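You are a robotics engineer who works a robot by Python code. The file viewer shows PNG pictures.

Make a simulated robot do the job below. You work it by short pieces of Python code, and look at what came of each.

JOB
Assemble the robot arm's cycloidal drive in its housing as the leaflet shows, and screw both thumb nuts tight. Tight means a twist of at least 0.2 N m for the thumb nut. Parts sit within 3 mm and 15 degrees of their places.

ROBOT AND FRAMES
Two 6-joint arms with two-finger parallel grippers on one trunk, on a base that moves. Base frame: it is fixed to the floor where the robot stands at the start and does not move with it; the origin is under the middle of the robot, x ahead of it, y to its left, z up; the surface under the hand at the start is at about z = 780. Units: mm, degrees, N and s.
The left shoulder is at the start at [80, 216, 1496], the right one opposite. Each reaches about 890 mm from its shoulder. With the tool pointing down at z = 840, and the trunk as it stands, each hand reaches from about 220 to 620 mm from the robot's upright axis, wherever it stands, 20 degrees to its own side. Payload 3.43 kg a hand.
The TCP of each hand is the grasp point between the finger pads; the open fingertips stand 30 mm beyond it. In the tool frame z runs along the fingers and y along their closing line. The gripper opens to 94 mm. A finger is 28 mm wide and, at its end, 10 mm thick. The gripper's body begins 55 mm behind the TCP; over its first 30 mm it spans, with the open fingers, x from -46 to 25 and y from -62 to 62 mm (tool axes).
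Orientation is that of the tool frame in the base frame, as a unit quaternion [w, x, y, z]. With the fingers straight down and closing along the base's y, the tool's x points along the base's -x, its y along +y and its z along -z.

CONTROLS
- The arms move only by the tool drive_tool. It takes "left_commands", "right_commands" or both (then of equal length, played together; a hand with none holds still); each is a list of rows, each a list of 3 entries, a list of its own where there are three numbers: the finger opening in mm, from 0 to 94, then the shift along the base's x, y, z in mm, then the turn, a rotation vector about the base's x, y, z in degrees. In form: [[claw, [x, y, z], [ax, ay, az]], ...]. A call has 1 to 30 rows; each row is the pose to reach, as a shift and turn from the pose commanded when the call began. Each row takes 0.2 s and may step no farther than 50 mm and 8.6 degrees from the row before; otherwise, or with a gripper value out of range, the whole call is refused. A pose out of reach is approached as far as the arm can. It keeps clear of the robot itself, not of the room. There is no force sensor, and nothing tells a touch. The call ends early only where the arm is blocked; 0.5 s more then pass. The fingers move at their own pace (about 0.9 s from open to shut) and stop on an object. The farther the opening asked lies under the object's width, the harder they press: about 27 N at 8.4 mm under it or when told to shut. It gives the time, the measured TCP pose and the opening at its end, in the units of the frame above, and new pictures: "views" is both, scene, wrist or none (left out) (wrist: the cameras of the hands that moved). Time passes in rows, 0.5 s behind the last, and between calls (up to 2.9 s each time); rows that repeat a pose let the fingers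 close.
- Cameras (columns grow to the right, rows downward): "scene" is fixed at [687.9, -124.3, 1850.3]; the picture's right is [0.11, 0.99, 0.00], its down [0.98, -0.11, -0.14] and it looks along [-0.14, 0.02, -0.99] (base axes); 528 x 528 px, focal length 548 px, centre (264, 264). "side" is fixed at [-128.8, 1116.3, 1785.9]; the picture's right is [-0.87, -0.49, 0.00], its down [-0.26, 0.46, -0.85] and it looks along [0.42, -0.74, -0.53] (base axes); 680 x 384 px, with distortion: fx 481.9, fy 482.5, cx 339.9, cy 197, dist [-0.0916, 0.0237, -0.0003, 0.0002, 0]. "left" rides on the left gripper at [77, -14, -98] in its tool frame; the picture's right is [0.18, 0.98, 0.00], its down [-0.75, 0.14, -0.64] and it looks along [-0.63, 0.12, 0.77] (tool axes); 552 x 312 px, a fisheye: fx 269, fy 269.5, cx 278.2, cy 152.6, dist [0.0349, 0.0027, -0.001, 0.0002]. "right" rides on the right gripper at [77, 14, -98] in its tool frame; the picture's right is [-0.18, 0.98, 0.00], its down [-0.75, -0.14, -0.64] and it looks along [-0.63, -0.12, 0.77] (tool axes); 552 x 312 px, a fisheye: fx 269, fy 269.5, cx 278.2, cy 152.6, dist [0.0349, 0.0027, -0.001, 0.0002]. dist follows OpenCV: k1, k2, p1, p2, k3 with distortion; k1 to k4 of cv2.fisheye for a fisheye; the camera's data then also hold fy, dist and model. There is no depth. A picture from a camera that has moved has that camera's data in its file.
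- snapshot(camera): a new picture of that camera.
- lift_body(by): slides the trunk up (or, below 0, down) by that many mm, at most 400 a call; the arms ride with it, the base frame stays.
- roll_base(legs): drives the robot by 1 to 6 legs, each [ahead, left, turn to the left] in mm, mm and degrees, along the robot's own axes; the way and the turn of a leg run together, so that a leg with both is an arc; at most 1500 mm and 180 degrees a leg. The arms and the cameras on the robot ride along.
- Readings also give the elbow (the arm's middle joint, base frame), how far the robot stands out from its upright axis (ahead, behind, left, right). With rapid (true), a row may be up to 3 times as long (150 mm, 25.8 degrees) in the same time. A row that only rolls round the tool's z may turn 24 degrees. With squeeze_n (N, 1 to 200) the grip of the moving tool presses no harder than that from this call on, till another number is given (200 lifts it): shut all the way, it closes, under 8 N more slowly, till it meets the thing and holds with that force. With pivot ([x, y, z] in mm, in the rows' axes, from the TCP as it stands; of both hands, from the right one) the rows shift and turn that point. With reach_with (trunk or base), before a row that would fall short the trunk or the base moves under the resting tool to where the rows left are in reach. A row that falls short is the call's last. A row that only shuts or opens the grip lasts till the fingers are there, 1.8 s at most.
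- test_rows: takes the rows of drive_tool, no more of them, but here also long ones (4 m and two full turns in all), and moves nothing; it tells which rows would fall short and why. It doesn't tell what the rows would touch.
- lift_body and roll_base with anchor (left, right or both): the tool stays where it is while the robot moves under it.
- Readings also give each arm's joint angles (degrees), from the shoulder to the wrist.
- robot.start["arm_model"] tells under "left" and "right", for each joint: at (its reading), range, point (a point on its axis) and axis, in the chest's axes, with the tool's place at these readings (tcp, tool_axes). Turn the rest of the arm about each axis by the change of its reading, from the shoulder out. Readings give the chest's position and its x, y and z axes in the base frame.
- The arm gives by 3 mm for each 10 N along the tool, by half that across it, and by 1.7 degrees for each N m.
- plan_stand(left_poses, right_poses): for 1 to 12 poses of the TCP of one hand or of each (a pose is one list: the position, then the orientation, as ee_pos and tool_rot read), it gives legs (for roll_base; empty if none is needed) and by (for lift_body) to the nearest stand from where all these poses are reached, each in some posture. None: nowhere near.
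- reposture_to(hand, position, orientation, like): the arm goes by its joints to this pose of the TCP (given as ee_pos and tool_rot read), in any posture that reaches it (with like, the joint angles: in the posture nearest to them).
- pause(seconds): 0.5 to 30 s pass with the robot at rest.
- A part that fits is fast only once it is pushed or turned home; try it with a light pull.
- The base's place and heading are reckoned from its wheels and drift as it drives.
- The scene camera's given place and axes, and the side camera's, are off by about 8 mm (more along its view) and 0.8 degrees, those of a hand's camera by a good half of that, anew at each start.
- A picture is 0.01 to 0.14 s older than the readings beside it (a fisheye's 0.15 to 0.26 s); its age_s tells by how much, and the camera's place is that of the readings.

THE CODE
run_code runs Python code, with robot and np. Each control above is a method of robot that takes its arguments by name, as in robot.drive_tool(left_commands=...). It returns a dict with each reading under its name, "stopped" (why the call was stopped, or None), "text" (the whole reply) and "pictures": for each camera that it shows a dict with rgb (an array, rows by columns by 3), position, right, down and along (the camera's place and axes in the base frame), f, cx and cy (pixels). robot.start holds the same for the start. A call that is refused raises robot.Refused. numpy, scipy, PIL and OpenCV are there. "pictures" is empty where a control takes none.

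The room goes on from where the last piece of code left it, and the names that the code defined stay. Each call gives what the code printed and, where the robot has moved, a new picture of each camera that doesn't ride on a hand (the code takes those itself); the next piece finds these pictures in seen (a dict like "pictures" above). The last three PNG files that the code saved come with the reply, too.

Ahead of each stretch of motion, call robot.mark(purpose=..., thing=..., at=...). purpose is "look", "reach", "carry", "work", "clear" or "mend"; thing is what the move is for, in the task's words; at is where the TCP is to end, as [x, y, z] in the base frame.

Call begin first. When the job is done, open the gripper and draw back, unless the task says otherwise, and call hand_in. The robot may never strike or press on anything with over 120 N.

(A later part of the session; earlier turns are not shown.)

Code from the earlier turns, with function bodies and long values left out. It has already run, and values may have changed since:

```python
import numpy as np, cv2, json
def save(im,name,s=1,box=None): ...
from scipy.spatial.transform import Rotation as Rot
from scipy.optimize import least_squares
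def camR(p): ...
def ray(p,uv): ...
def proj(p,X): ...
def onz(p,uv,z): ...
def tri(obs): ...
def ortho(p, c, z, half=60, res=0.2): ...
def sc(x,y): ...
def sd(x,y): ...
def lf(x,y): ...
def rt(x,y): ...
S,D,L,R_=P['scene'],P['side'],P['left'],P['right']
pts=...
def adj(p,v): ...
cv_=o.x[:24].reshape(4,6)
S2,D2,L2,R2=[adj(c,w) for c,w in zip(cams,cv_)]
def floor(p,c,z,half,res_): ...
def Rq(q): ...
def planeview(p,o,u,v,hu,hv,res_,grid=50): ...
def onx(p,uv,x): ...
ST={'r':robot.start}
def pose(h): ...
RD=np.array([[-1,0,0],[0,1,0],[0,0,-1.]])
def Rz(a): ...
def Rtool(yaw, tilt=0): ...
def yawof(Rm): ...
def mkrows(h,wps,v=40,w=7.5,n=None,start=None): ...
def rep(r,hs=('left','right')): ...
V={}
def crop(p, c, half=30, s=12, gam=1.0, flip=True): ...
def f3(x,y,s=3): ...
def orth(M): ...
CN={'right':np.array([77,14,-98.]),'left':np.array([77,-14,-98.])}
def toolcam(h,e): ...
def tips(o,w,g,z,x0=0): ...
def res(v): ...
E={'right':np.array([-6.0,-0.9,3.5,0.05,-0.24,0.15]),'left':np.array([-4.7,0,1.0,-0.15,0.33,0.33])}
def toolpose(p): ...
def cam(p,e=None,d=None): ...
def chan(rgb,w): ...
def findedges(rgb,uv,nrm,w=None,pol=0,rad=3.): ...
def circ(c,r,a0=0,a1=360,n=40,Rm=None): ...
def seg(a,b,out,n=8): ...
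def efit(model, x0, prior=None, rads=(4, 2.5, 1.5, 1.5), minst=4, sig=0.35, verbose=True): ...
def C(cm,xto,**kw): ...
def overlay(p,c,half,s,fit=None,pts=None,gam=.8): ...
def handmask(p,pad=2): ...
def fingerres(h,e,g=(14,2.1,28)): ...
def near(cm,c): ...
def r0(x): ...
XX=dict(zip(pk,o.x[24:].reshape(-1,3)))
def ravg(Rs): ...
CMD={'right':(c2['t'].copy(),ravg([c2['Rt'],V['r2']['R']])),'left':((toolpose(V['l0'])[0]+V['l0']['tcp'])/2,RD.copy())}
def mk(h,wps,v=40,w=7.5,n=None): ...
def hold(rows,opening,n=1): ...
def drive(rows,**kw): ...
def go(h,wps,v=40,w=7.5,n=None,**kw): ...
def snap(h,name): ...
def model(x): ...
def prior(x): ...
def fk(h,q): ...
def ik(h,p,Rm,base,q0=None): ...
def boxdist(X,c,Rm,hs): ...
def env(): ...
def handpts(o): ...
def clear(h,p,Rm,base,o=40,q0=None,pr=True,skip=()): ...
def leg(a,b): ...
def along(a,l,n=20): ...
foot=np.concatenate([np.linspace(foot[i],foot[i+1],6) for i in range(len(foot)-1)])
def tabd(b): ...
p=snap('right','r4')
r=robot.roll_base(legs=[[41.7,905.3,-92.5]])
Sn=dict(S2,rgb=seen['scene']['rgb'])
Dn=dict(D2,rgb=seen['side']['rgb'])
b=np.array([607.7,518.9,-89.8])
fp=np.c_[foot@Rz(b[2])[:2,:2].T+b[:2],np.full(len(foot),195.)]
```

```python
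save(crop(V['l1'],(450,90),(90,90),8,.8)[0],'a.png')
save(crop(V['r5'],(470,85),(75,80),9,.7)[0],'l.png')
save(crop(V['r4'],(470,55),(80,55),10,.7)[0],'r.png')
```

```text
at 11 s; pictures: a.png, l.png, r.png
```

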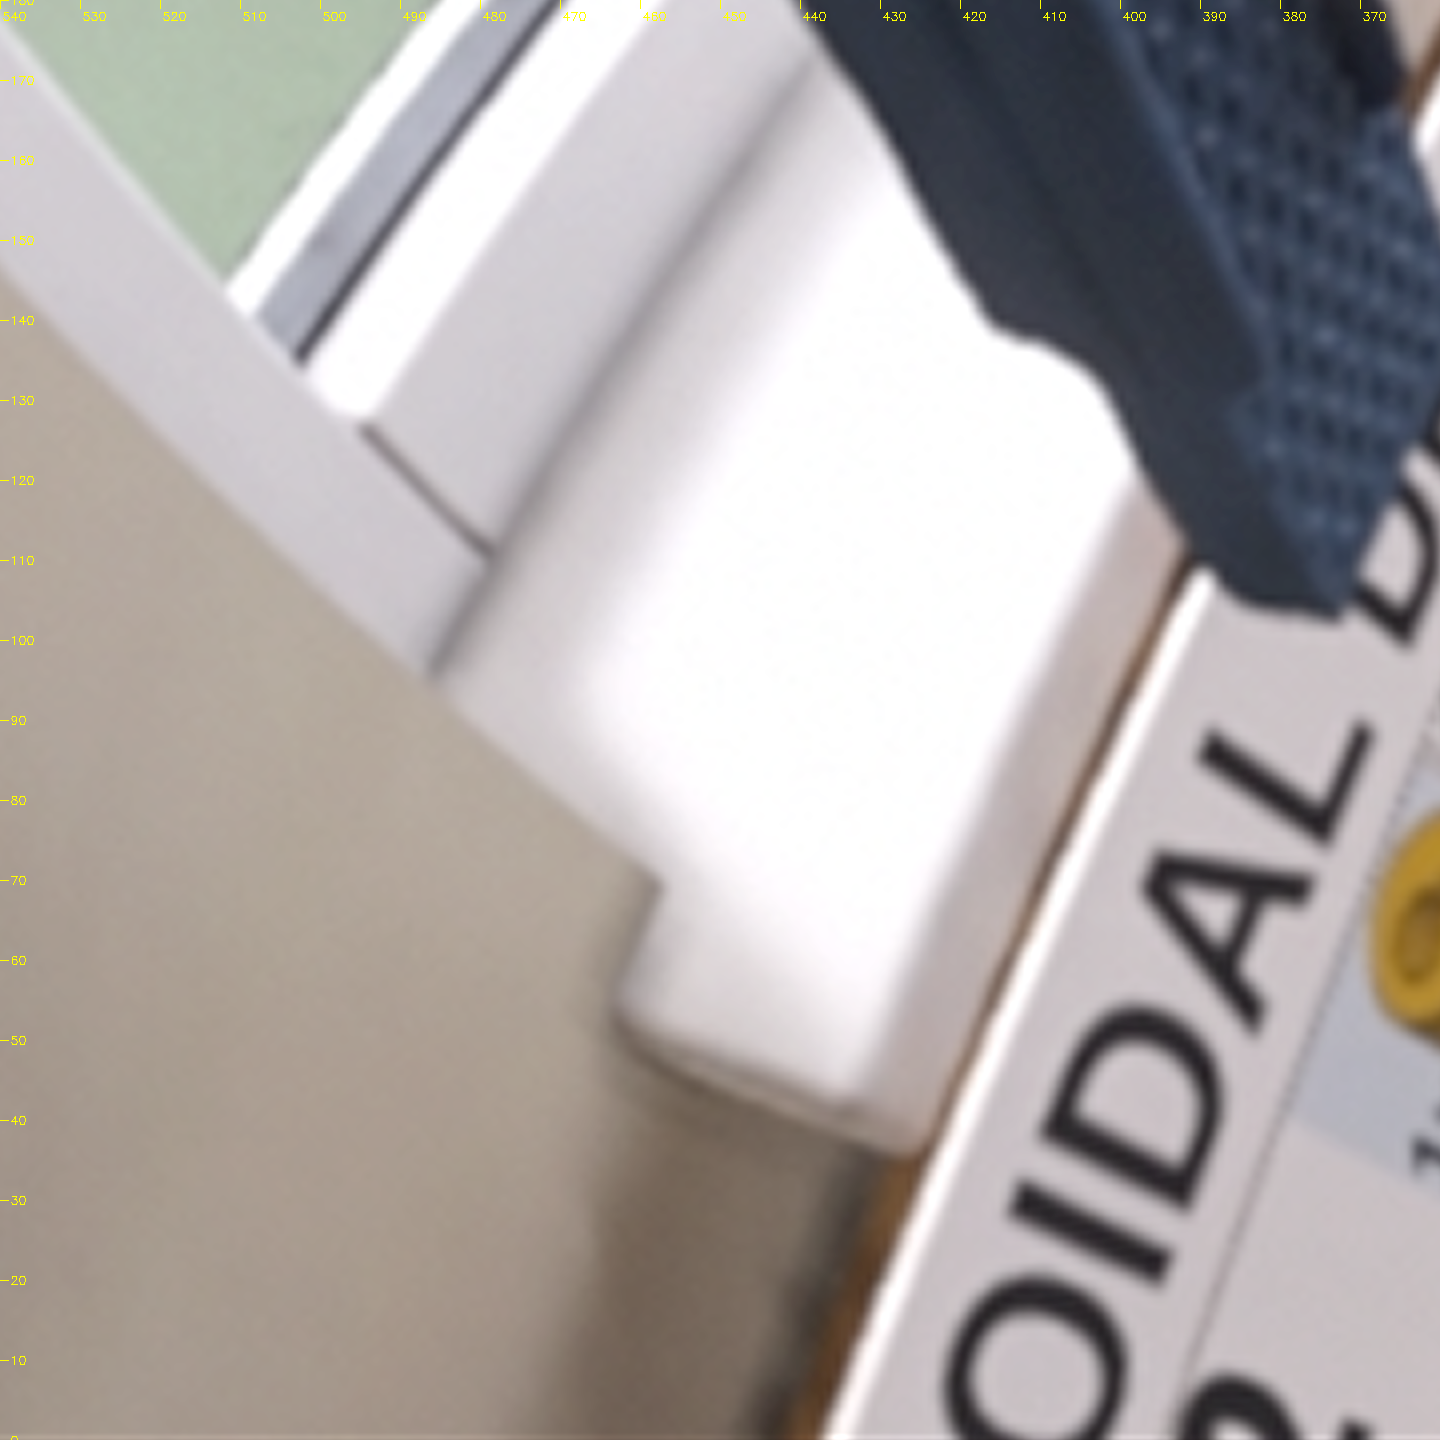

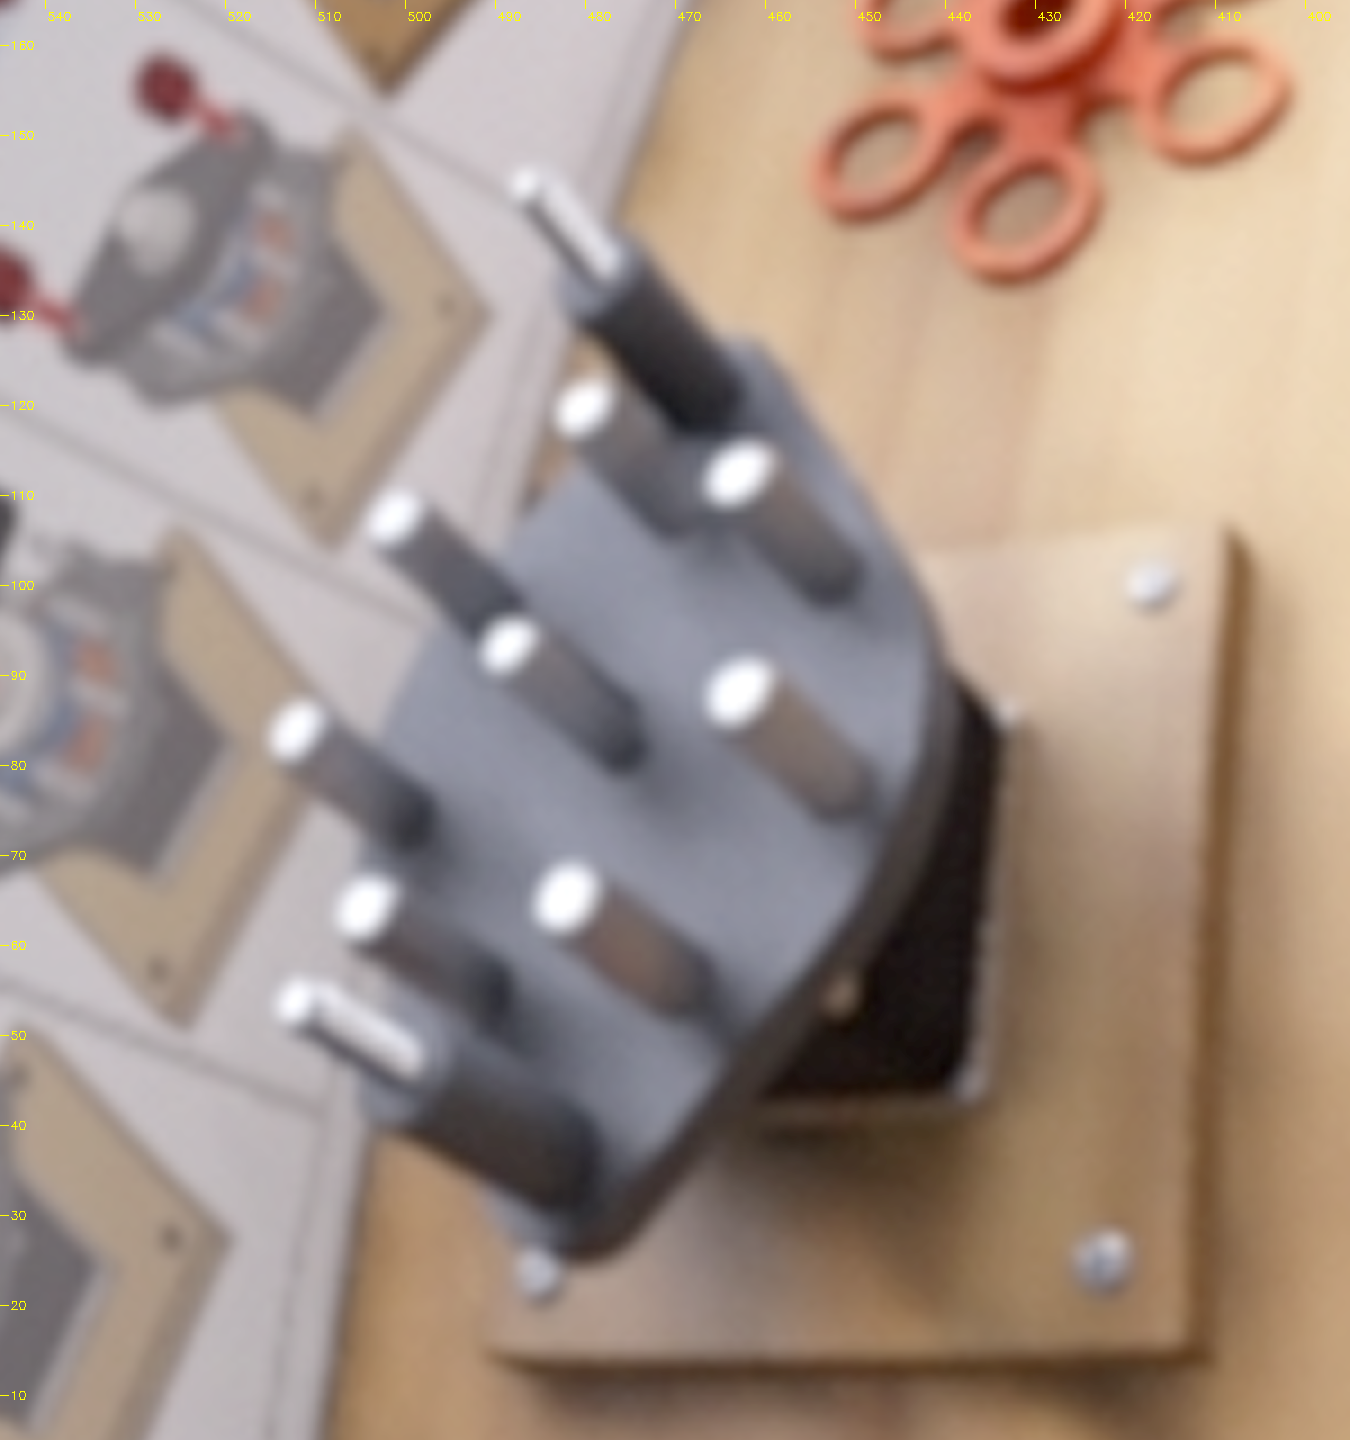

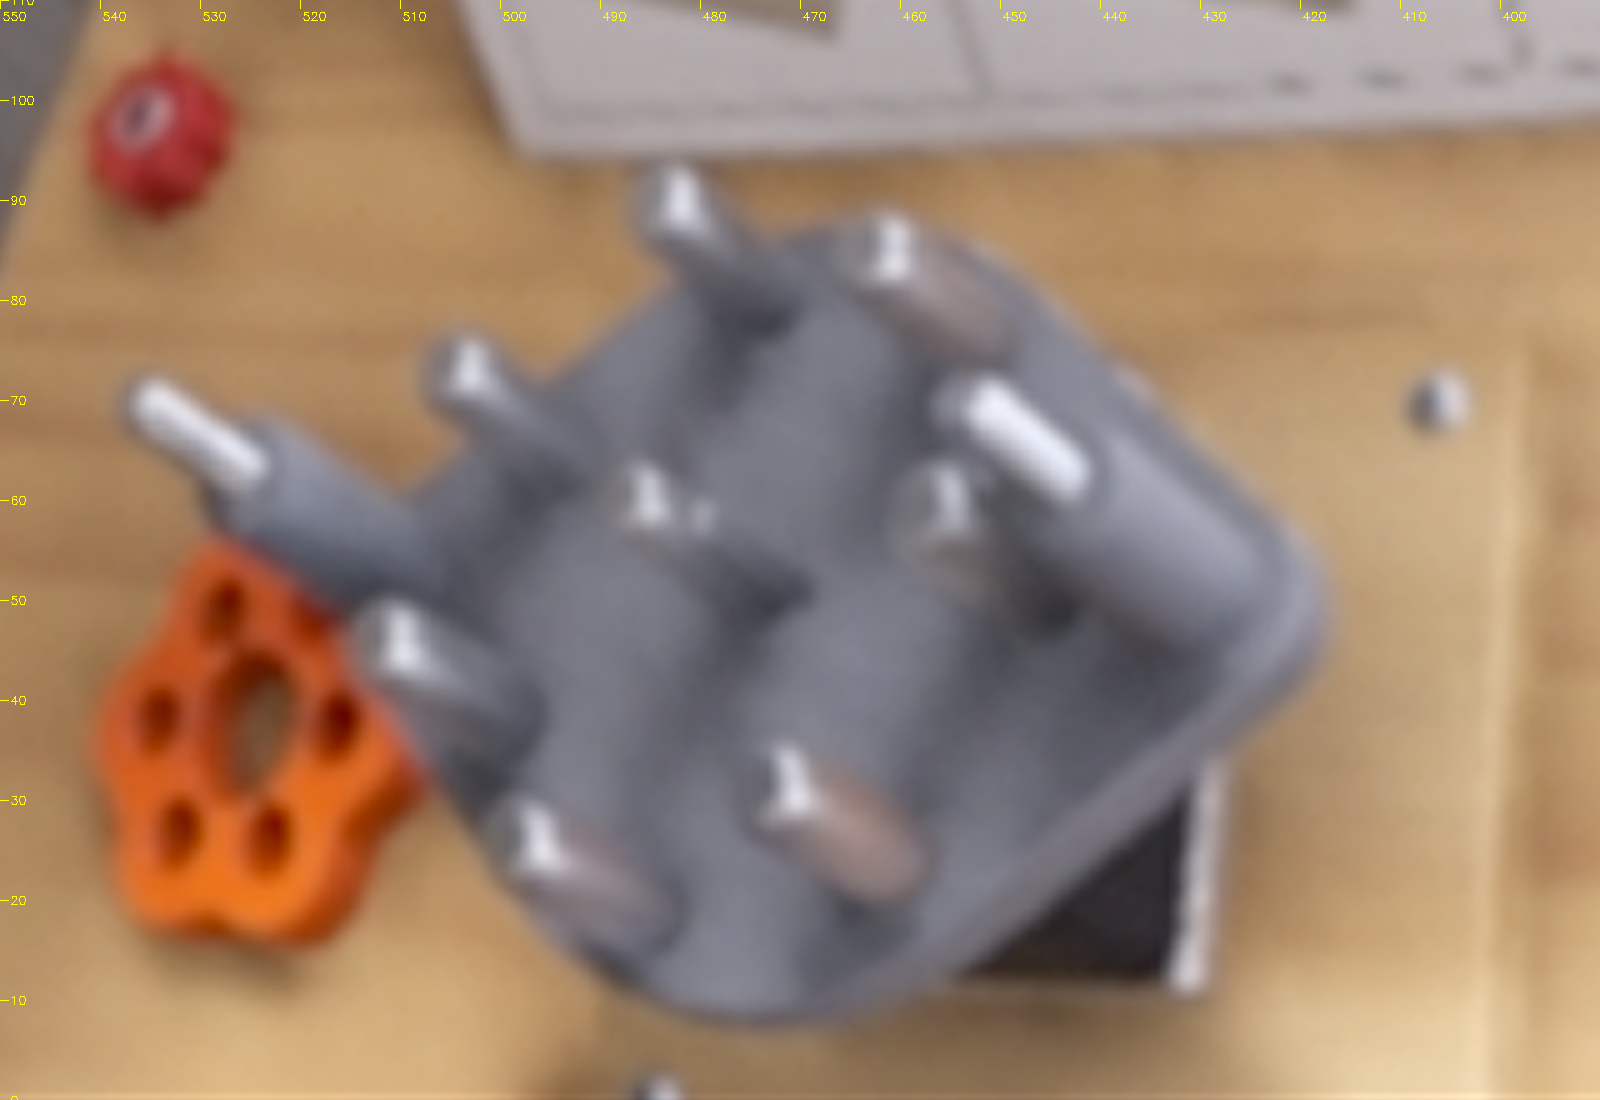

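```python
def cp(c,half,s):
    hx,hy=(half,half) if np.isscalar(half) else half
    return lambda x,y:np.array([c[0]+hx-(x+.5)/s,c[1]+hy-(y+.5)/s])
a5=cp((470,85),(75,80),9);a4=cp((470,55),(80,55),10);al=cp((450,90),90,8)
OB={}
def add(n,**kw): OB.setdefault(n,{}).update(kw)
for j,(u5,u4,us) in enumerate(zip([(585,408),(394,517),(297,727),(366,907),(567,897),(739,691),(739,475)],[(935,500),(878,247),(668,200),(460,372),(392,637),(525,835),(785,785)],[(726,961),(693,906),(627,895),(578,937),(584,1004),(640,1040),(702,1022)])):
    add('pin%d'%j,r5=a5(*u5),r4=a4(*u4),S=sc(*us))
add('shaft',r5=a5(510,646),r4=a4(638,493),S=sc(651,967))
add('studL',r5=a5(294,1002),r4=a4(143,400),S=sc(535,978),r0=rt(32,1058))
add('studR',r5=a5(528,183),r4=a4(968,400),S=sc(763,963),D=sd(872,608),r0=rt(303,1060),l1=f3(1175,903))
add('scBR',r4=a4(1438,403),S=sc(752,848),r0=rt(512,1073),r1=f3(141,578),r2=f3(30,465),l1=f3(1024,932))
add('scFR',r5=a5(1152,583),S=sc(766,1027),r0=rt(470,1353),r1=f3(72,808),D=sd(930,770))
add('scFL',r5=a5(1103,1260),S=sc(567,1039),r0=rt(217,1337),D=sd(849,860))
add('scBL',r5=a5(540,1275),S=sc(548,860),D=sd(716,809))
add('star',S=sc(1007,930),D=sd(980,653),r0=rt(872,1210),r1=f3(404,683),r2=f3(293,568),r4=f3(750,822),r5=f3(367,441),l1=f3(1122,730))
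add('tth',S=sc(1456,741),r4=f3(1217,555),l1=f3(1009,430),r0=np.array([464,235])/2-.25)
add('outtop',S=sc(1238,853),r0=rt(1238,1012),r1=f3(748,483),r4=f3(1034,657))
add('nut1',S=sc(231,775),D=sd(484,922),l0=lf(175,882),r0=rt(48,962),r4=a4(138,113))
add('odisc',S=sc(382,962),D=sd(695,920),r0=rt(80,1195),r4=a4(250,722))
add('sill',S=sc(635,130),D=sd(358,483),l1=al(858,1108))
add('sillb',D=sd(358,515),l1=al(908,1158))
add('wallc',D=sd(303,440),l1=al(662,882))
add('sillw',D=sd(284,458),l1=al(615,1018))
for k in('bridge','tube','bdisc','leafTL','leafBL','leafBR','tabFL','tabBL','standBL'):
    add(k,**{{id(S):'S',id(D):'D',id(L):'l0',id(R_):'r0'}[id(p)]:uv for p,uv in pts[k]})
add('leafBL',r4=a4(518,155));add('leafBR',r4=f3(1047,582),r1=f3(830,435),l1=f3(988,523))
hv=['r0','r1','r2','r4','r5','l0','l1'];names=list(OB)
def odo(c,T):  # reckoned frame -> start frame
    Rm=Rz(T[2]);q=dict(c);c0=np.array([608,519,0]);q['position']=Rm@(c['position']-c0)+c0+[T[0],T[1],0]
    for k in('right','down','along'):q[k]=Rm@c[k]
    return q
def cams_(x):
    cs={'S':adj(S,x[:6]),'D':adj(D,x[6:12])}
    for i,k in enumerate(hv):
        c=cam(V[k],x[12:18] if k[0]=='r' else x[18:24],x[27+6*i:33+6*i]);cs[k]=odo(c,x[24:27]) if k in('r5','l1') else c
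    return cs
N0=27+6*len(hv)
def res(x):
    cs=cams_(x);r=[x[:12]/([6,6,8,.6,.6,.6]*2),(x[12:18]-E['right'])/[1,1,1,.15,.15,.15],x[18:24]/[4,4,4,.4,.4,.4],fingerres('right',x[12:18]),fingerres('left',x[18:24]),(x[27:N0].reshape(-1,6)/[.9,.9,.9,.09,.09,.09]).ravel()]
    X=x[N0:].reshape(-1,3)
    for n,Xi in zip(names,X):
        for k,uv in OB[n].items(): r.append((proj(cs[k],Xi)-uv)/.6)
    return np.concatenate(r)
x0=np.r_[cv_[0],cv_[1],E['right'],E['left'],-5,5,-2.3,np.zeros(6*len(hv))]
cs=cams_(x0);X0=[tri([(cs[k],uv) for k,uv in OB[n].items()])[0] for n in names]
o=least_squares(res,np.r_[x0,np.ravel(X0)],loss='soft_l1',max_nfev=30);xb=o.x;cs=cams_(xb)
print(o.cost,xb[:24].reshape(4,6),'odo',xb[24:27]);W0=dict(zip(names,xb[N0:].reshape(-1,3)))
for n in names: print(n,W0[n],{k:round(float(np.linalg.norm(proj(cs[k],W0[n])-uv)),1) for k,uv in OB[n].items()})
S3,D3=cs['S'],cs['D']
for k,uv in dict(nut2=(743,235),yellow=(869,228),knob=(1106,215),bdisc=(500,212)).items(): W0[k]=onz(S3,sc(*uv),796);print(k,W0[k])
W0['leafTR']=onz(S3,sc(1446,331),W0['leafTL'][2]);print(W0['leafTR'],'sill far',onz(S3,sc(1519,82),W0['sill'][2]),'frame',onz(cs['l1'],al(433,680),W0['sill'][2]),onz(cs['l1'],al(810,60),W0['sill'][2]))
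```

```text
35.59573885465489 [[-3.19  3.23 -6.21  0.16  0.91  0.15]
 [-0.71  1.21  1.66  0.36 -0.05 -0.21]
 [-6.72 -0.21  3.66  0.31  0.01  0.27]
 [-5.69 -0.42  0.91 -0.24  0.67  0.16]] odo [-5.52  5.59 -2.33]
pin0 [540.25 -82.13 872.37] {'r5': 0.2, 'r4': 0.2, 'S': 0.2}
pin1 [567.07 -70.63 872.38] {'r5': 0.2, 'r4': 0.1, 'S': 0.3}
pin2 [574.75 -42.48 872.36] {'r5': 0.2, 'r4': 0.2, 'S': 0.3}
pin3 [557.65 -18.49 871.78] {'r5': 0.3, 'r4': 0.5, 'S': 0.6}
pin4 [528.44 -17.3  872.1 ] {'r5': 0.1, 'r4': 0.3, 'S': 0.4}
pin5 [509.   -39.58 872.38] {'r5': 0.2, 'r4': 0.2, 'S': 0.2}
pin6 [514.2  -68.65 871.77] {'r5': 0.2, 'r4': 0.1, 'S': 0.3}
shaft [541.69 -48.45 874.23] {'r5': 0.2, 'r4': 0.2, 'S': 0.2}
studL [544.25   2.51 893.82] {'r5': 0.2, 'r4': 0.4, 'S': 1.1, 'r0': 0.1}
studR [539.44 -99.02 893.59] {'r5': 0.5, 'r4': 0.4, 'S': 0.7, 'D': 0.1, 'r0': 1.0, 'l1': 0.4}
scBR [582.18 -98.84 797.19] {'r4': 0.2, 'S': 0.4, 'r0': 0.3, 'r1': 0.2, 'r2': 0.1, 'l1': 0.2}
scFR [494.91 -94.83 797.5 ] {'r5': 0.1, 'S': 0.1, 'r0': 0.3, 'r1': 0.2, 'D': 0.9}
scFL [498.99   2.36 797.5 ] {'r5': 0.2, 'S': 0.5, 'r0': 0.4, 'D': 0.3}
scBL [586.98  -0.6  797.35] {'r5': 0.1, 'S': 0.2, 'D': 0.2}
star [ 528.79 -216.64  797.82] {'S': 0.5, 'D': 0.2, 'r0': 0.4, 'r1': 0.8, 'r2': 0.3, 'r4': 0.2, 'r5': 0.4, 'l1': 0.4}
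tth [ 596.59 -434.45  803.17] {'S': 0.3, 'r4': 0.3, 'l1': 0.1, 'r0': 0.2}
outtop [ 557.6  -323.29  829.92] {'S': 0.3, 'r0': 0.4, 'r1': 0.5, 'r4': 0.4}
nut1 [645.28 145.06 796.18] {'S': 0.4, 'D': 0.2, 'l0': 0.2, 'r0': 0.6, 'r4': 0.5}
odisc [547.45  86.02 794.3 ] {'S': 0.4, 'D': 0.1, 'r0': 0.3, 'r4': 0.2}
sill [895.85 -84.98 885.6 ] {'S': 0.7, 'D': 0.6, 'l1': 0.7}
sillb [899.09 -82.36 860.89] {'D': 0.3, 'l1': 0.1}
wallc [ 962.72 -114.85  879.54] {'D': 0.5, 'l1': 0.2}
sillw [956.67 -86.14 883.55] {'D': 0.0, 'l1': 0.0}
bridge [869.37 110.55 793.75] {'S': 0.1, 'D': 0.3, 'l0': 0.2}
tube [693.81 111.72 820.51] {'S': 0.2, 'D': 0.3, 'l0': 0.3}
bdisc [886.15 -16.11 794.13] {'S': 0.0, 'D': 0.1}
leafTL [ 788.05   51.51 1049.18] {'S': 0.1, 'D': 0.3}
leafBL [636.    60.93 790.68] {'S': 0.0, 'D': 0.8, 'l0': 0.7, 'r0': 0.3, 'r4': 0.5}
leafBR [ 608.88 -357.15  788.92] {'S': 0.9, 'D': 0.1, 'r0': 0.4, 'r4': 0.2, 'r1': 0.6, 'l1': 1.4}
tabFL [456.7  195.   782.08] {'S': 0.1, 'D': 0.1}
tabBL [964.18 172.24 779.34] {'S': 0.2, 'D': 0.4, 'l0': 0.2}
standBL [826.88  48.59 786.77] {'S': 0.3, 'D': 0.4, 'l0': 0.3}
nut2 [ 863.31 -125.92  796.  ]
yellow [ 859.92 -183.79  796.  ]
knob [ 853.48 -292.48  796.  ]
bdisc [885.84 -16.24 796.  ]
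[ 760.47 -366.15 1049.18] sill far [ 872.78 -453.14  885.6 ] frame [1039.43 -138.74  885.6 ] [1033.19 -314.8   885.6 ]
at 11 s; pictures: none, as the robot has not moved
```

```python
E['left']=xb[18:24].copy();ODO=xb[24:27].copy()
for z in(872,869,866,863): 
    k_=onz(cs['r4'],a4(703,515),z)-W0['shaft'];k2=onz(S3,sc(663,968),z)-W0['shaft'];print(z,k_[:2],np.hypot(*k_[:2]).round(1),np.degrees(np.arctan2(k_[1],k_[0])).round(),k2[:2])
print('pin foot',[onx(cs['r5'],a5(825,790),509.0)],'post top',[onx(cs['r5'],a5(405,1060),544.2)])
r=robot.roll_base(legs=[[69,12,0]]);rep(r);print(r['text'][-260:])
for h in('left','right'): CMD[h]=pose(h)
snap('right','r6');snap('left','l2')
save(V['l2']['rgb'][::-1,::-1].copy(),'l.png',2);save(crop(V['r6'],(470,65),(75,65),9,.7)[0],'r.png')
```

```text
872 [-1.36 -6.5 ] 6.6 -102.0 [-1.53 -5.49]
869 [ 0.01 -4.03] 4.0 -90.0 [-1.97 -5.29]
866 [ 1.38 -1.56] 2.1 -49.0 [-2.42 -5.08]
863 [2.74 0.91] 2.9 18.0 [-2.87 -4.87]
pin foot [array([509.  , -37.44, 852.57])] post top [array([544.2 ,   1.64, 876.2 ])]
STOPPED stopped in leg 1: the robot was blocked (the scanner: something stands in the base's way); the commanded pose is now the measured one
left [ 726.4 -155.8 1124.2] yaw -90.16 z-axis [0. 0.] open 94.1 J [-10.8, 38.2, 0.0, 75.9, 0.0, -114.1, 10.8] t 14.6
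right [374.9 -42.7 984.2] yaw -90.16 z-axis [ 0.08 -0.24] open 20.2 J [3.1, 13.0, 0.0, 90.6, 0.0, -103.4, -3.1] t 14.6
316.0]
chest position: [614.7, 472.5, 1496.2]
chest axes: [[-0.0017, -1.0, -0.0003], [1.0, -0.0017, 0.0], [0.0, -0.0003, 1.0]]
stopped in leg 1: the robot was blocked (the scanner: something stands in the base's way); the commanded pose is now the measured one
at 15 s; pictures: scene, side, l.png, r.png
```

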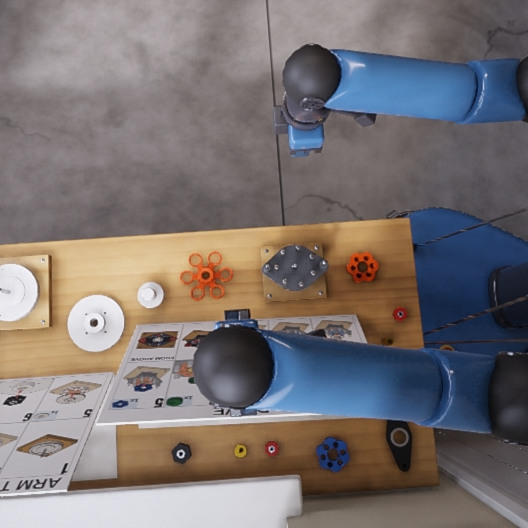

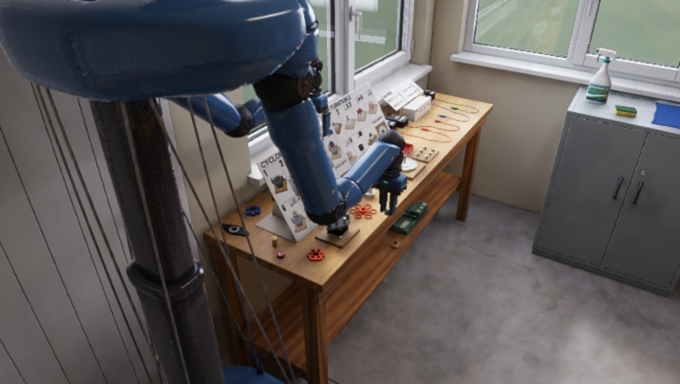

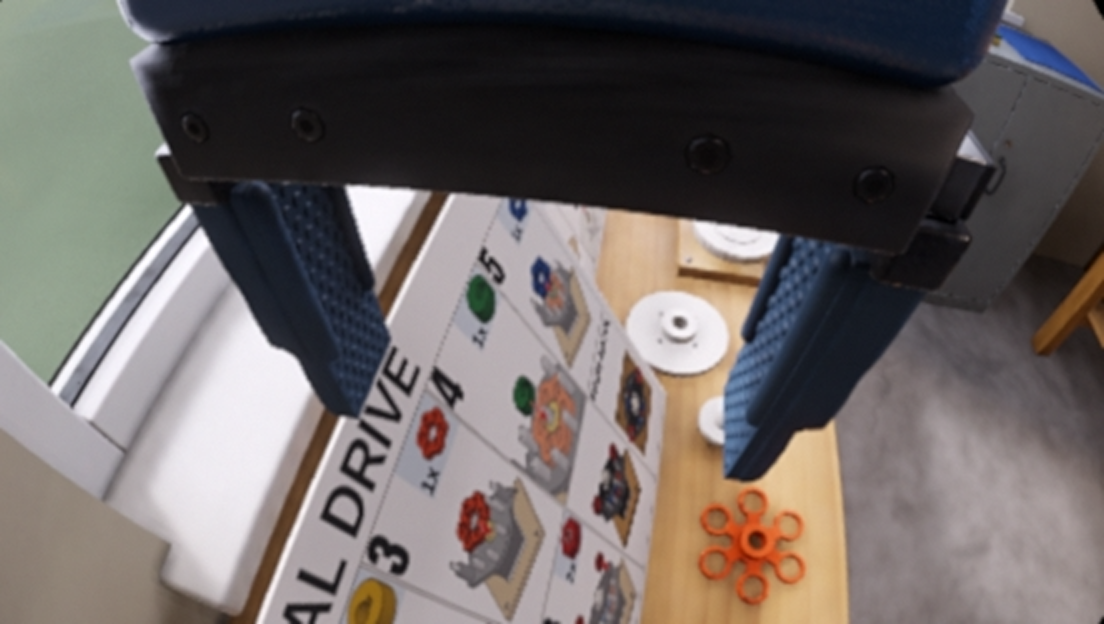

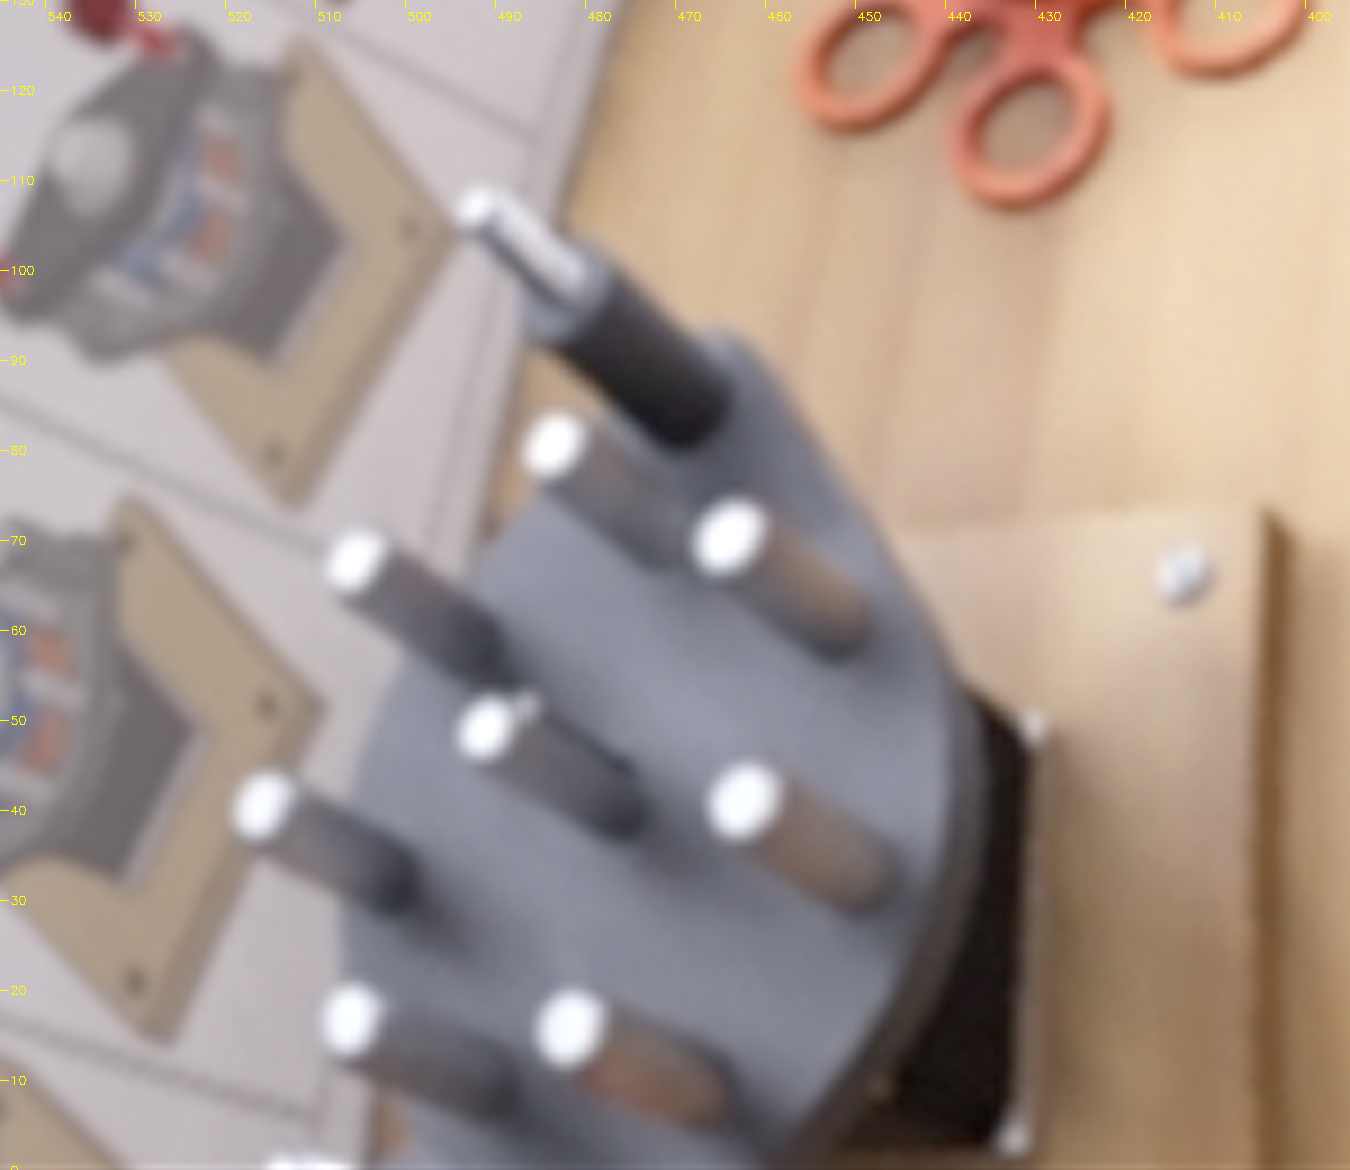

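```python
a6=cp((470,65),(75,65),9);f2=lambda x,y:f3(x,y,2)
ob6={'pin0':a6(555,443),'pin1':a6(357,563),'pin2':a6(263,805),'pin3':a6(351,1019),'pin4':a6(570,1027),'pin5':a6(744,800),'pin6':a6(729,538),'shaft':a6(486,730),'studR':a6(478,207),'scFR':a6(1183,575)}
obl={'star':f2(757,540),'tth':f2(680,323),'sill':f2(227,600),'wallc':f2(171,546)}
def res(x):
    c=odo(cam(V['r6'],xb[12:18],x[3:9]),x[:3]);c2=odo(cam(V['l2'],xb[18:24],x[9:15]),x[:3])
    return np.r_[np.ravel([(proj(c,W0[k])-u)/.4 for k,u in ob6.items()]),np.ravel([(proj(c2,W0[k])-u)/(.6 if k in('star','tth') else 2) for k,u in obl.items()]),(x[3:].reshape(2,6)/[.9,.9,.9,.09,.09,.09]).ravel(),(x[:3]-ODO)/[3,3,.3]]
o=least_squares(res,np.r_[ODO,np.zeros(12)]);print(o.x,o.cost);ODO=o.x[:3].copy()
def toodo(X): c0=np.array([608,519,0]);return (np.array(X,float)-c0-[ODO[0],ODO[1],0])@Rz(ODO[2])+c0
W={k:toodo(v) for k,v in W0.items()}
for k in('shaft','studL','studR','yellow','nut2','bdisc','bridge','nut1','odisc','outtop','tube','sill','wallc','leafTL','leafTR','leafBL','standBL'):print(k,W[k])
TH=-3.6-ODO[2];U=Rz(TH)
def env():
    TL=W['leafTL']+[1,0,1];BL=W['leafBL'];ey=U[:,1];up=TL-BL;Ln=np.linalg.norm(up);up=up-ey*(up@ey);up/=np.linalg.norm(up);wc=toodo([956,-113,0])
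    return {'leaf':((TL+BL)/2-ey*210,np.c_[np.cross(ey,up),ey,up],np.array([3,212,Ln/2])),
     'sill':(toodo([895.5,-84,872])+U@[100,-500,0],U,np.array([100,500,13.5])),
     'wall':(wc+[0,0,1200]+U@[100,700,0],U,np.array([100,700,1000])),
     'wall2':(wc+[0,0,700]+U@[100,0,0],U,np.array([100,1000,160])),
     'win':(toodo([1038,-138,1200])+U@[100,0,0],U,np.array([100,1000,1000])),
     'rib':(toodo([770,-35,860]),U,np.array([47,3,80])),
     'knob':(toodo([965,328,1012]),U,np.array([55,30,30])),
     'housing':(W['shaft']*[1,1,0]+[0,0,840],U,np.array([45,62,55]))}
ENV=env()
def basenow(z=None):
    r=ST['r'];c=r['chest position'];a=r['chest axes'][0];return [c[0],c[1],np.degrees(np.arctan2(a[1],a[0])),c[2] if z is None else z]
print(basenow(),TH,ST['r']['robot x, y, heading'])
for zz in(1370,1390,1400,1410):
    for dx,tl_ in((-6,-3),(-7,-1),(-4,-5)):
        print(zz,dx,tl_,end=' ');clear('left',W['yellow']*[1,1,0]+[dx,0,818],Rtool(180+TH,tl_),basenow(zz),q0=[5,39,0,46,-5,-85,-98])
for zz,tl_ in((1300,35),(1250,30),(1200,25),(1150,22)):
    clear('right',W['outtop']*[1,1,0]+[0,10,845],Rtool(-75,tl_),basenow(zz),q0=[-15,57,0,20,0,-50,0])
```

```text
[-6.14  5.05 -2.27  0.17  0.17 -0.83 -0.    0.02  0.01 -0.23 -0.22  0.52 -0.04  0.02  0.02] 6.439659921743428
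shaft [570.59 -55.44 874.23]
studL [571.12  -4.42 893.82]
studR [ 570.35 -106.06  893.59]
yellow [ 893.93 -178.05  796.  ]
nut2 [ 895.03 -120.09  796.  ]
bdisc [913.19  -9.6  796.  ]
bridge [891.7  116.43 793.75]
nut1 [666.41 142.03 796.18]
odisc [571.01  79.15 794.3 ]
outtop [ 597.39 -329.43  829.92]
tube [716.23 110.64 820.51]
sill [925.91 -77.89 885.6 ]
wallc [ 993.92 -105.09  879.54]
leafTL [ 812.79   54.21 1049.18]
leafTR [ 801.8  -364.21 1049.18]
leafBL [660.48  57.6  790.68]
standBL [851.7   52.84 786.77]
[614.7, 472.5, np.float64(-90.09740273134102), 1496.2] -1.326663574772926 [618.1, 472.5, -90.0]
1370 -6 -3 left [ 887.93 -178.05  818.  ] err 0.0 [  5.  42.   0.  36.  -3. -78. -95.] [(-10.0, 'elb', 'leaf'), (4.0, 'fore', 'leaf'), (13.0, 'body', 'sill'), (17.0, 'wrist', 'sill')]
1370 -7 -1 left [ 886.93 -178.05  818.  ] err 0.0 [  5.  42.   0.  36.  -1. -78. -96.] [(-6.0, 'elb', 'leaf'), (8.0, 'fore', 'leaf'), (12.0, 'body', 'sill'), (15.0, 'wrist', 'sill')]
1370 -4 -5 left [ 889.93 -178.05  818.  ] err 0.0 [  4.  42.   0.  36.  -5. -78. -94.] [(-13.0, 'elb', 'leaf'), (1.0, 'fore', 'leaf'), (13.0, 'body', 'sill'), (18.0, 'wrist', 'sill')]
1390 -6 -3 left [ 887.93 -178.05  818.  ] err 0.0 [  5.  46.   0.  25.  -3. -70. -95.] [(6.0, 'elb', 'leaf'), (12.0, 'fore', 'leaf'), (13.0, 'body', 'sill'), (17.0, 'wrist', 'sill')]
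1390 -7 -1 left [ 886.93 -178.05  818.  ] err 0.0 [  5.  46.   0.  24.  -1. -70. -96.] [(10.0, 'elb', 'leaf'), (12.0, 'body', 'sill'), (15.0, 'wrist', 'sill'), (17.0, 'fore', 'leaf')]
1390 -4 -5 left [ 889.93 -178.05  818.  ] err 0.0 [  4.  45.   0.  25.  -5. -70. -94.] [(3.0, 'elb', 'leaf'), (8.0, 'fore', 'leaf'), (13.0, 'body', 'sill'), (18.0, 'wrist', 'sill')]
1400 -6 -3 left [ 887.93 -178.05  818.  ] err 1.1 [  5.  51.   0.  12.  -3. -63. -95.] [(13.0, 'body', 'sill'), (15.0, 'fore', 'leaf'), (17.0, 'wrist', 'sill'), (23.0, 'cam', 'sill')]
1400 -7 -1 left [ 886.93 -178.05  818.  ] err 1.5 [  5.  51.   0.  12.  -1. -63. -96.] [(12.0, 'body', 'sill'), (15.0, 'wrist', 'sill'), (20.0, 'cam', 'sill'), (21.0, 'fore', 'leaf')]
1400 -4 -5 left [ 889.93 -178.05  818.  ] err 1.0 [  4.  51.   0.  12.  -6. -63. -93.] [(11.0, 'fore', 'leaf'), (13.0, 'body', 'sill'), (18.0, 'wrist', 'sill'), (23.0, 'fing', 'sill')]
1410 -6 -3 left [ 887.93 -178.05  818.  ] err 5.4 [  5.  50.   0.  12.  -3. -61. -94.] [(13.0, 'body', 'sill'), (16.0, 'fore', 'leaf'), (17.0, 'wrist', 'sill'), (23.0, 'cam', 'sill')]
1410 -7 -1 left [ 886.93 -178.05  818.  ] err 5.7 [  5.  50.   0.  12.  -1. -61. -96.] [(12.0, 'body', 'sill'), (15.0, 'wrist', 'sill'), (20.0, 'cam', 'sill'), (21.0, 'fore', 'leaf')]
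1410 -4 -5 left [ 889.93 -178.05  818.  ] err 5.3 [  4.  50.   0.  12.  -6. -61. -93.] [(11.0, 'fore', 'leaf'), (13.0, 'body', 'sill'), (18.0, 'wrist', 'sill'), (23.0, 'fing', 'sill')]
right [ 597.39 -319.43  845.  ] err 1.2 [-16.  59.   0.  12.  -1. -37.   1.] [(25.0, 'fing', 'leaf'), (49.0, 'cam', 'housing'), (57.0, 'body', 'leaf'), (90.0, 'cam', 'leaf')]
right [ 597.39 -319.43  845.  ] err 0.0 [-16.  57.   0.  29.  -0. -56.   1.] [(25.0, 'fing', 'leaf'), (53.0, 'cam', 'housing'), (58.0, 'body', 'leaf'), (86.0, 'elb', 'housing')]
right [ 597.39 -319.43  845.  ] err 0.0 [-16.  61.   0.  31.  -0. -67.   1.] [(26.0, 'fing', 'leaf'), (59.0, 'body', 'leaf'), (59.0, 'cam', 'housing'), (70.0, 'elb', 'housing')]
right [ 597.39 -319.43  845.  ] err 0.0 [-16.  65.   0.  33.  -0. -76.   1.] [(25.0, 'fing', 'leaf'), (53.0, 'elb', 'housing'), (59.0, 'body', 'leaf'), (63.0, 'cam', 'housing')]
at 15 s; pictures: none, as the robot has not moved
```

```python
def clear(h,p,Rm,base,o=40,q0=None,pr=True,skip=()):
    q,err,pts=ik(h,p,Rm,base,q0);p=np.array(p,float)
    G={k:(v@Rm.T+p,0) for k,v in handpts(o).items()}
    G['cam']=(np.array([Rm@(CN[h]+[3,0,-8])+p]),22)
    G['wrist']=(np.r_[np.linspace(p-Rm[:,2]*140,pts[5],6)],42);G['fore']=(np.linspace(pts[4],pts[5],20),43);G['elb']=(np.linspace(pts[3],pts[4],6),51);G['upper']=(np.linspace(pts[1],pts[3],12),56)
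    res_=sorted((round(float(boxdist(X,*b).min()-r),0),k,e) for k,(X,r) in G.items() for e,b in ENV.items() if e not in skip)
    if pr: print(h,p,'err %.1f'%err,np.round(q),res_[:4])
    return q,err,res_
def checkrows(h,rows,base=None,step=2,skip=(),start=None,q0=None):
    base=base or basenow();q=np.array(ST['r'][h+'_joint angles']) if q0 is None else q0;p0,R0=start or CMD[h];worst=[]
    for i,rw in enumerate(rows):
        q,err,rs=clear(h,p0+rw[1],Rot.from_rotvec(np.radians(rw[2])).as_matrix()@R0,base,max(rw[0],20),q0=q,pr=False,skip=skip);worst.append((rs[0],i,round(err,1)))
    print(h,len(rows),'rows; min',sorted(worst)[:2],'max err',max(w[2] for w in worst),'end q',np.round(q));return q
Y=W['yellow']*[1,1,0]
for z in(1110,1010,950,900,860,835,818): clear('left',Y+[-8,0,z],Rtool(180+TH,-2),basenow(1392),q0=[5,39,0,46,-5,-85,-98])
for z in(1110,1050,1000,950): clear('left',Y+[-8,0,z],Rtool(180+TH,-2),basenow(),q0=[5,39,0,46,-5,-85,-98])
print('others at 1392')
b=basenow(1392)
clear('left',W['nut2']*[1,1,0]+[-8,0,818],Rtool(180+TH,-2),b,q0=[5,39,0,46,-5,-85,-98])
for z in(818,950,1100):
    clear('left',W['bdisc']*[1,1,0]+[0,0,z],Rtool(-90,0),b,80)
    clear('left',W['bridge']*[1,1,0]+[0,0,z],Rtool(0,0),b,70)
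clear('left',W['nut1']*[1,1,0]+[0,0,818],Rtool(-90,0),b)
clear('left',W['odisc']*[1,1,0]+[0,0,818],Rtool(-90,0),b,80)
clear('left',W['studR']*[1,1,0]+[0,0,915],Rtool(-90,0),b,skip=['housing'])
clear('left',W['shaft']*[1,1,0]+[0,0,880],Rtool(96,0),b,skip=['housing'])
clear('right',W['shaft']*[1,1,0]+[0,0,890],Rtool(12,0),b,skip=['housing'])
```

```text
left [ 885.93 -178.05 1110.  ] err 35.6 [   5.   45.    0.   76.   -3. -115.  -97.] [(45.0, 'cam', 'wall'), (69.0, 'fing', 'leaf'), (72.0, 'fore', 'wall'), (75.0, 'upper', 'leaf')]
left [ 885.93 -178.05 1010.  ] err 0.0 [   5.   40.    0.   70.   -2. -110.  -97.] [(31.0, 'body', 'leaf'), (45.0, 'cam', 'wall'), (49.0, 'elb', 'leaf'), (59.0, 'fore', 'leaf')]
left [ 885.93 -178.05  950.  ] err 0.0 [   5.   38.    0.   63.   -2. -101.  -97.] [(26.0, 'body', 'leaf'), (28.0, 'elb', 'leaf'), (36.0, 'fore', 'leaf'), (39.0, 'wrist', 'leaf')]
left [ 885.93 -178.05  900.  ] err 0.0 [  5.  38.   0.  54.  -2. -92. -96.] [(15.0, 'elb', 'leaf'), (22.0, 'fing', 'sill'), (23.0, 'fore', 'leaf'), (28.0, 'wrist', 'leaf')]
left [ 885.93 -178.05  860.  ] err 0.0 [  5.  40.   0.  43.  -2. -83. -96.] [(10.0, 'elb', 'leaf'), (18.0, 'fore', 'leaf'), (24.0, 'fing', 'sill'), (26.0, 'wrist', 'leaf')]
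left [ 885.93 -178.05  835.  ] err 0.0 [  5.  43.   0.  34.  -2. -76. -96.] [(11.0, 'elb', 'leaf'), (15.0, 'body', 'sill'), (15.0, 'fore', 'leaf'), (24.0, 'fing', 'sill')]
left [ 885.93 -178.05  818.  ] err 0.0 [  5.  46.   0.  23.  -2. -69. -95.] [(14.0, 'body', 'sill'), (15.0, 'fore', 'leaf'), (17.0, 'elb', 'leaf'), (19.0, 'cam', 'sill')]
left [ 885.93 -178.05 1110.  ] err 0.0 [   5.   40.    0.   70.   -2. -110.  -97.] [(45.0, 'cam', 'wall'), (69.0, 'fing', 'leaf'), (71.0, 'fore', 'wall'), (78.0, 'elb', 'wall')]
left [ 885.93 -178.05 1050.  ] err 0.0 [   5.   38.    0.   62.   -2. -100.  -97.] [(45.0, 'cam', 'wall'), (61.0, 'body', 'leaf'), (62.0, 'fing', 'leaf'), (71.0, 'fore', 'wall')]
left [ 885.93 -178.05 1000.  ] err 0.0 [  5.  38.   0.  53.  -2. -91. -96.] [(27.0, 'body', 'leaf'), (45.0, 'cam', 'wall'), (59.0, 'fing', 'leaf'), (71.0, 'fore', 'wall')]
left [ 885.93 -178.05  950.  ] err 0.0 [  5.  41.   0.  38.  -2. -79. -96.] [(26.0, 'body', 'leaf'), (39.0, 'wrist', 'leaf'), (41.0, 'fing', 'sill'), (45.0, 'cam', 'wall')]
others at 1392
left [ 887.03 -120.09  818.  ] err 0.0 [  6.  28.   0.  57.  -2. -84. -97.] [(2.0, 'cam', 'wall'), (4.0, 'fore', 'leaf'), (7.0, 'elb', 'leaf'), (14.0, 'body', 'sill')]
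left [913.19  -9.6  818.  ] err 0.0 [ 12.   9.   0.  85.  -0. -94. -12.] [(15.0, 'fing', 'rib'), (16.0, 'body', 'rib'), (19.0, 'upper', 'knob'), (21.0, 'body', 'sill')]
left [891.7  116.43 818.  ] err 0.0 [ 13. -12.   0. 107.  -0. -95.  77.] [(27.0, 'elb', 'knob'), (29.0, 'fore', 'knob'), (53.0, 'cam', 'leaf'), (54.0, 'body', 'wall')]
left [913.19  -9.6  950.  ] err 6.0 [  12.   11.    0.  105.   -0. -115.  -12.] [(15.0, 'fing', 'rib'), (18.0, 'upper', 'knob'), (21.0, 'fing', 'wall'), (23.0, 'elb', 'knob')]
left [891.7  116.43 950.  ] err 13.9 [  13.  -10.    0.  128.   -0. -115.   77.] [(24.0, 'cam', 'leaf'), (24.0, 'elb', 'knob'), (31.0, 'fore', 'knob'), (51.0, 'body', 'leaf')]
left [ 913.19   -9.6  1100.  ] err 87.5 [  12.   11.    0.  125.   -0. -115.  -12.] [(18.0, 'upper', 'knob'), (21.0, 'fing', 'wall'), (23.0, 'elb', 'knob'), (24.0, 'body', 'wall')]
left [ 891.7   116.43 1100.  ] err 94.4 [  13.  -11.    0.  147.    0. -115.   77.] [(35.0, 'elb', 'knob'), (43.0, 'fore', 'knob'), (54.0, 'body', 'wall'), (58.0, 'wrist', 'wall')]
left [666.41 142.03 818.  ] err 0.0 [-33.  -9.   0. 105.   0. -96.  33.] [(36.0, 'upper', 'knob'), (41.0, 'body', 'leaf'), (41.0, 'elb', 'knob'), (69.0, 'fing', 'leaf')]
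left [571.01  79.15 818.  ] err 0.0 [-40.   8.   0.  86.   0. -94.  40.] [(26.0, 'body', 'housing'), (33.0, 'fing', 'leaf'), (54.0, 'wrist', 'housing'), (58.0, 'fing', 'housing')]
left [ 570.35 -106.06  915.  ] err 0.0 [-27.  36.   0.  61.   0. -97.  28.] [(89.0, 'fing', 'leaf'), (95.0, 'elb', 'leaf'), (104.0, 'fore', 'leaf'), (112.0, 'upper', 'leaf')]
left [570.59 -55.44 880.  ] err 0.0 [ -30.   27.    0.   69.    0.  -96. -144.] [(71.0, 'fing', 'leaf'), (89.0, 'elb', 'leaf'), (97.0, 'fore', 'leaf'), (98.0, 'body', 'leaf')]
right [570.59 -55.44 890.  ] err 0.0 [ -21.   21.    0.   81.    0. -102.  -81.] [(89.0, 'fing', 'leaf'), (108.0, 'body', 'leaf'), (135.0, 'body', 'rib'), (152.0, 'wrist', 'leaf')]
at 15 s; pictures: none, as the robot has not moved
```

```python
for h,k in(('left','l2'),('right','r6')):
    t,Rm=toolpose(V[k]);CMD[h]=((t+V[k]['tcp'])/2,ravg([Rm,V[k]['R']]))
rows=mk('left',[([860,-176,1118],Rtool(-170,-1),55),([886,-178,1075],Rtool(180+TH,-2),44),([886,-178,1000],Rtool(180+TH,-2),42)])
checkrows('left',rows);print(robot.test_rows(left_commands=rows)['text'])
```

```text
left 16 rows; min [((27.0, 'body', 'leaf'), 15, np.float64(0.0)), ((37.0, 'body', 'leaf'), 14, np.float64(0.0))] max err 0.0 end q [  5.  38.   0.  53.  -2. -91. -96.]
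every row is in reach
at 15 s; pictures: scene, side
```

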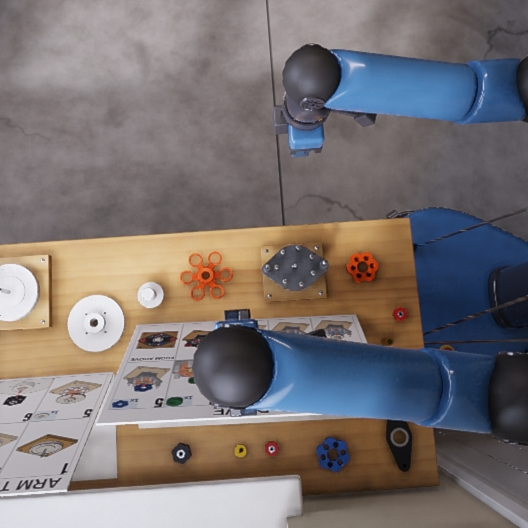

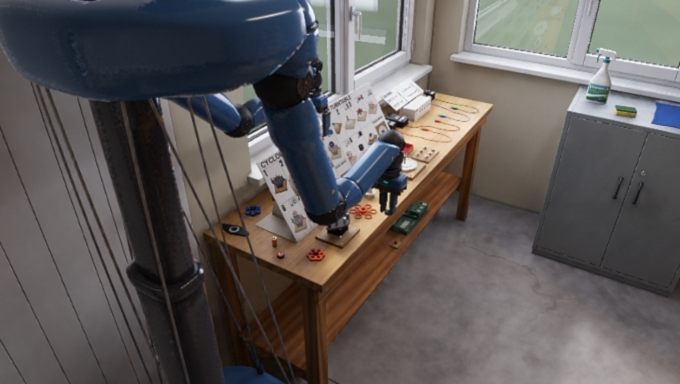

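```python
robot.mark(purpose='reach',thing='yellow cam',at=[887,-178,818])
drive({'left':rows});p=snap('left','l3');print(ST['r']['chest position'])
save(p['rgb'][::-1,::-1].copy(),'l.png',3)
```

```text
left [ 884.9 -179.5 1001. ] yaw 178.74 z-axis [ 1.72 -0.25] open 42.2 J [4.9, 38.1, 0.0, 53.6, -1.7, -91.2, -96.0] t 18.6
  read-cmd [-1.1 -1.5  1. ] [-0.2   0.28  0.06]
[614.6, 472.4, 1496.2]
at 19 s; pictures: scene, side, l.png
```

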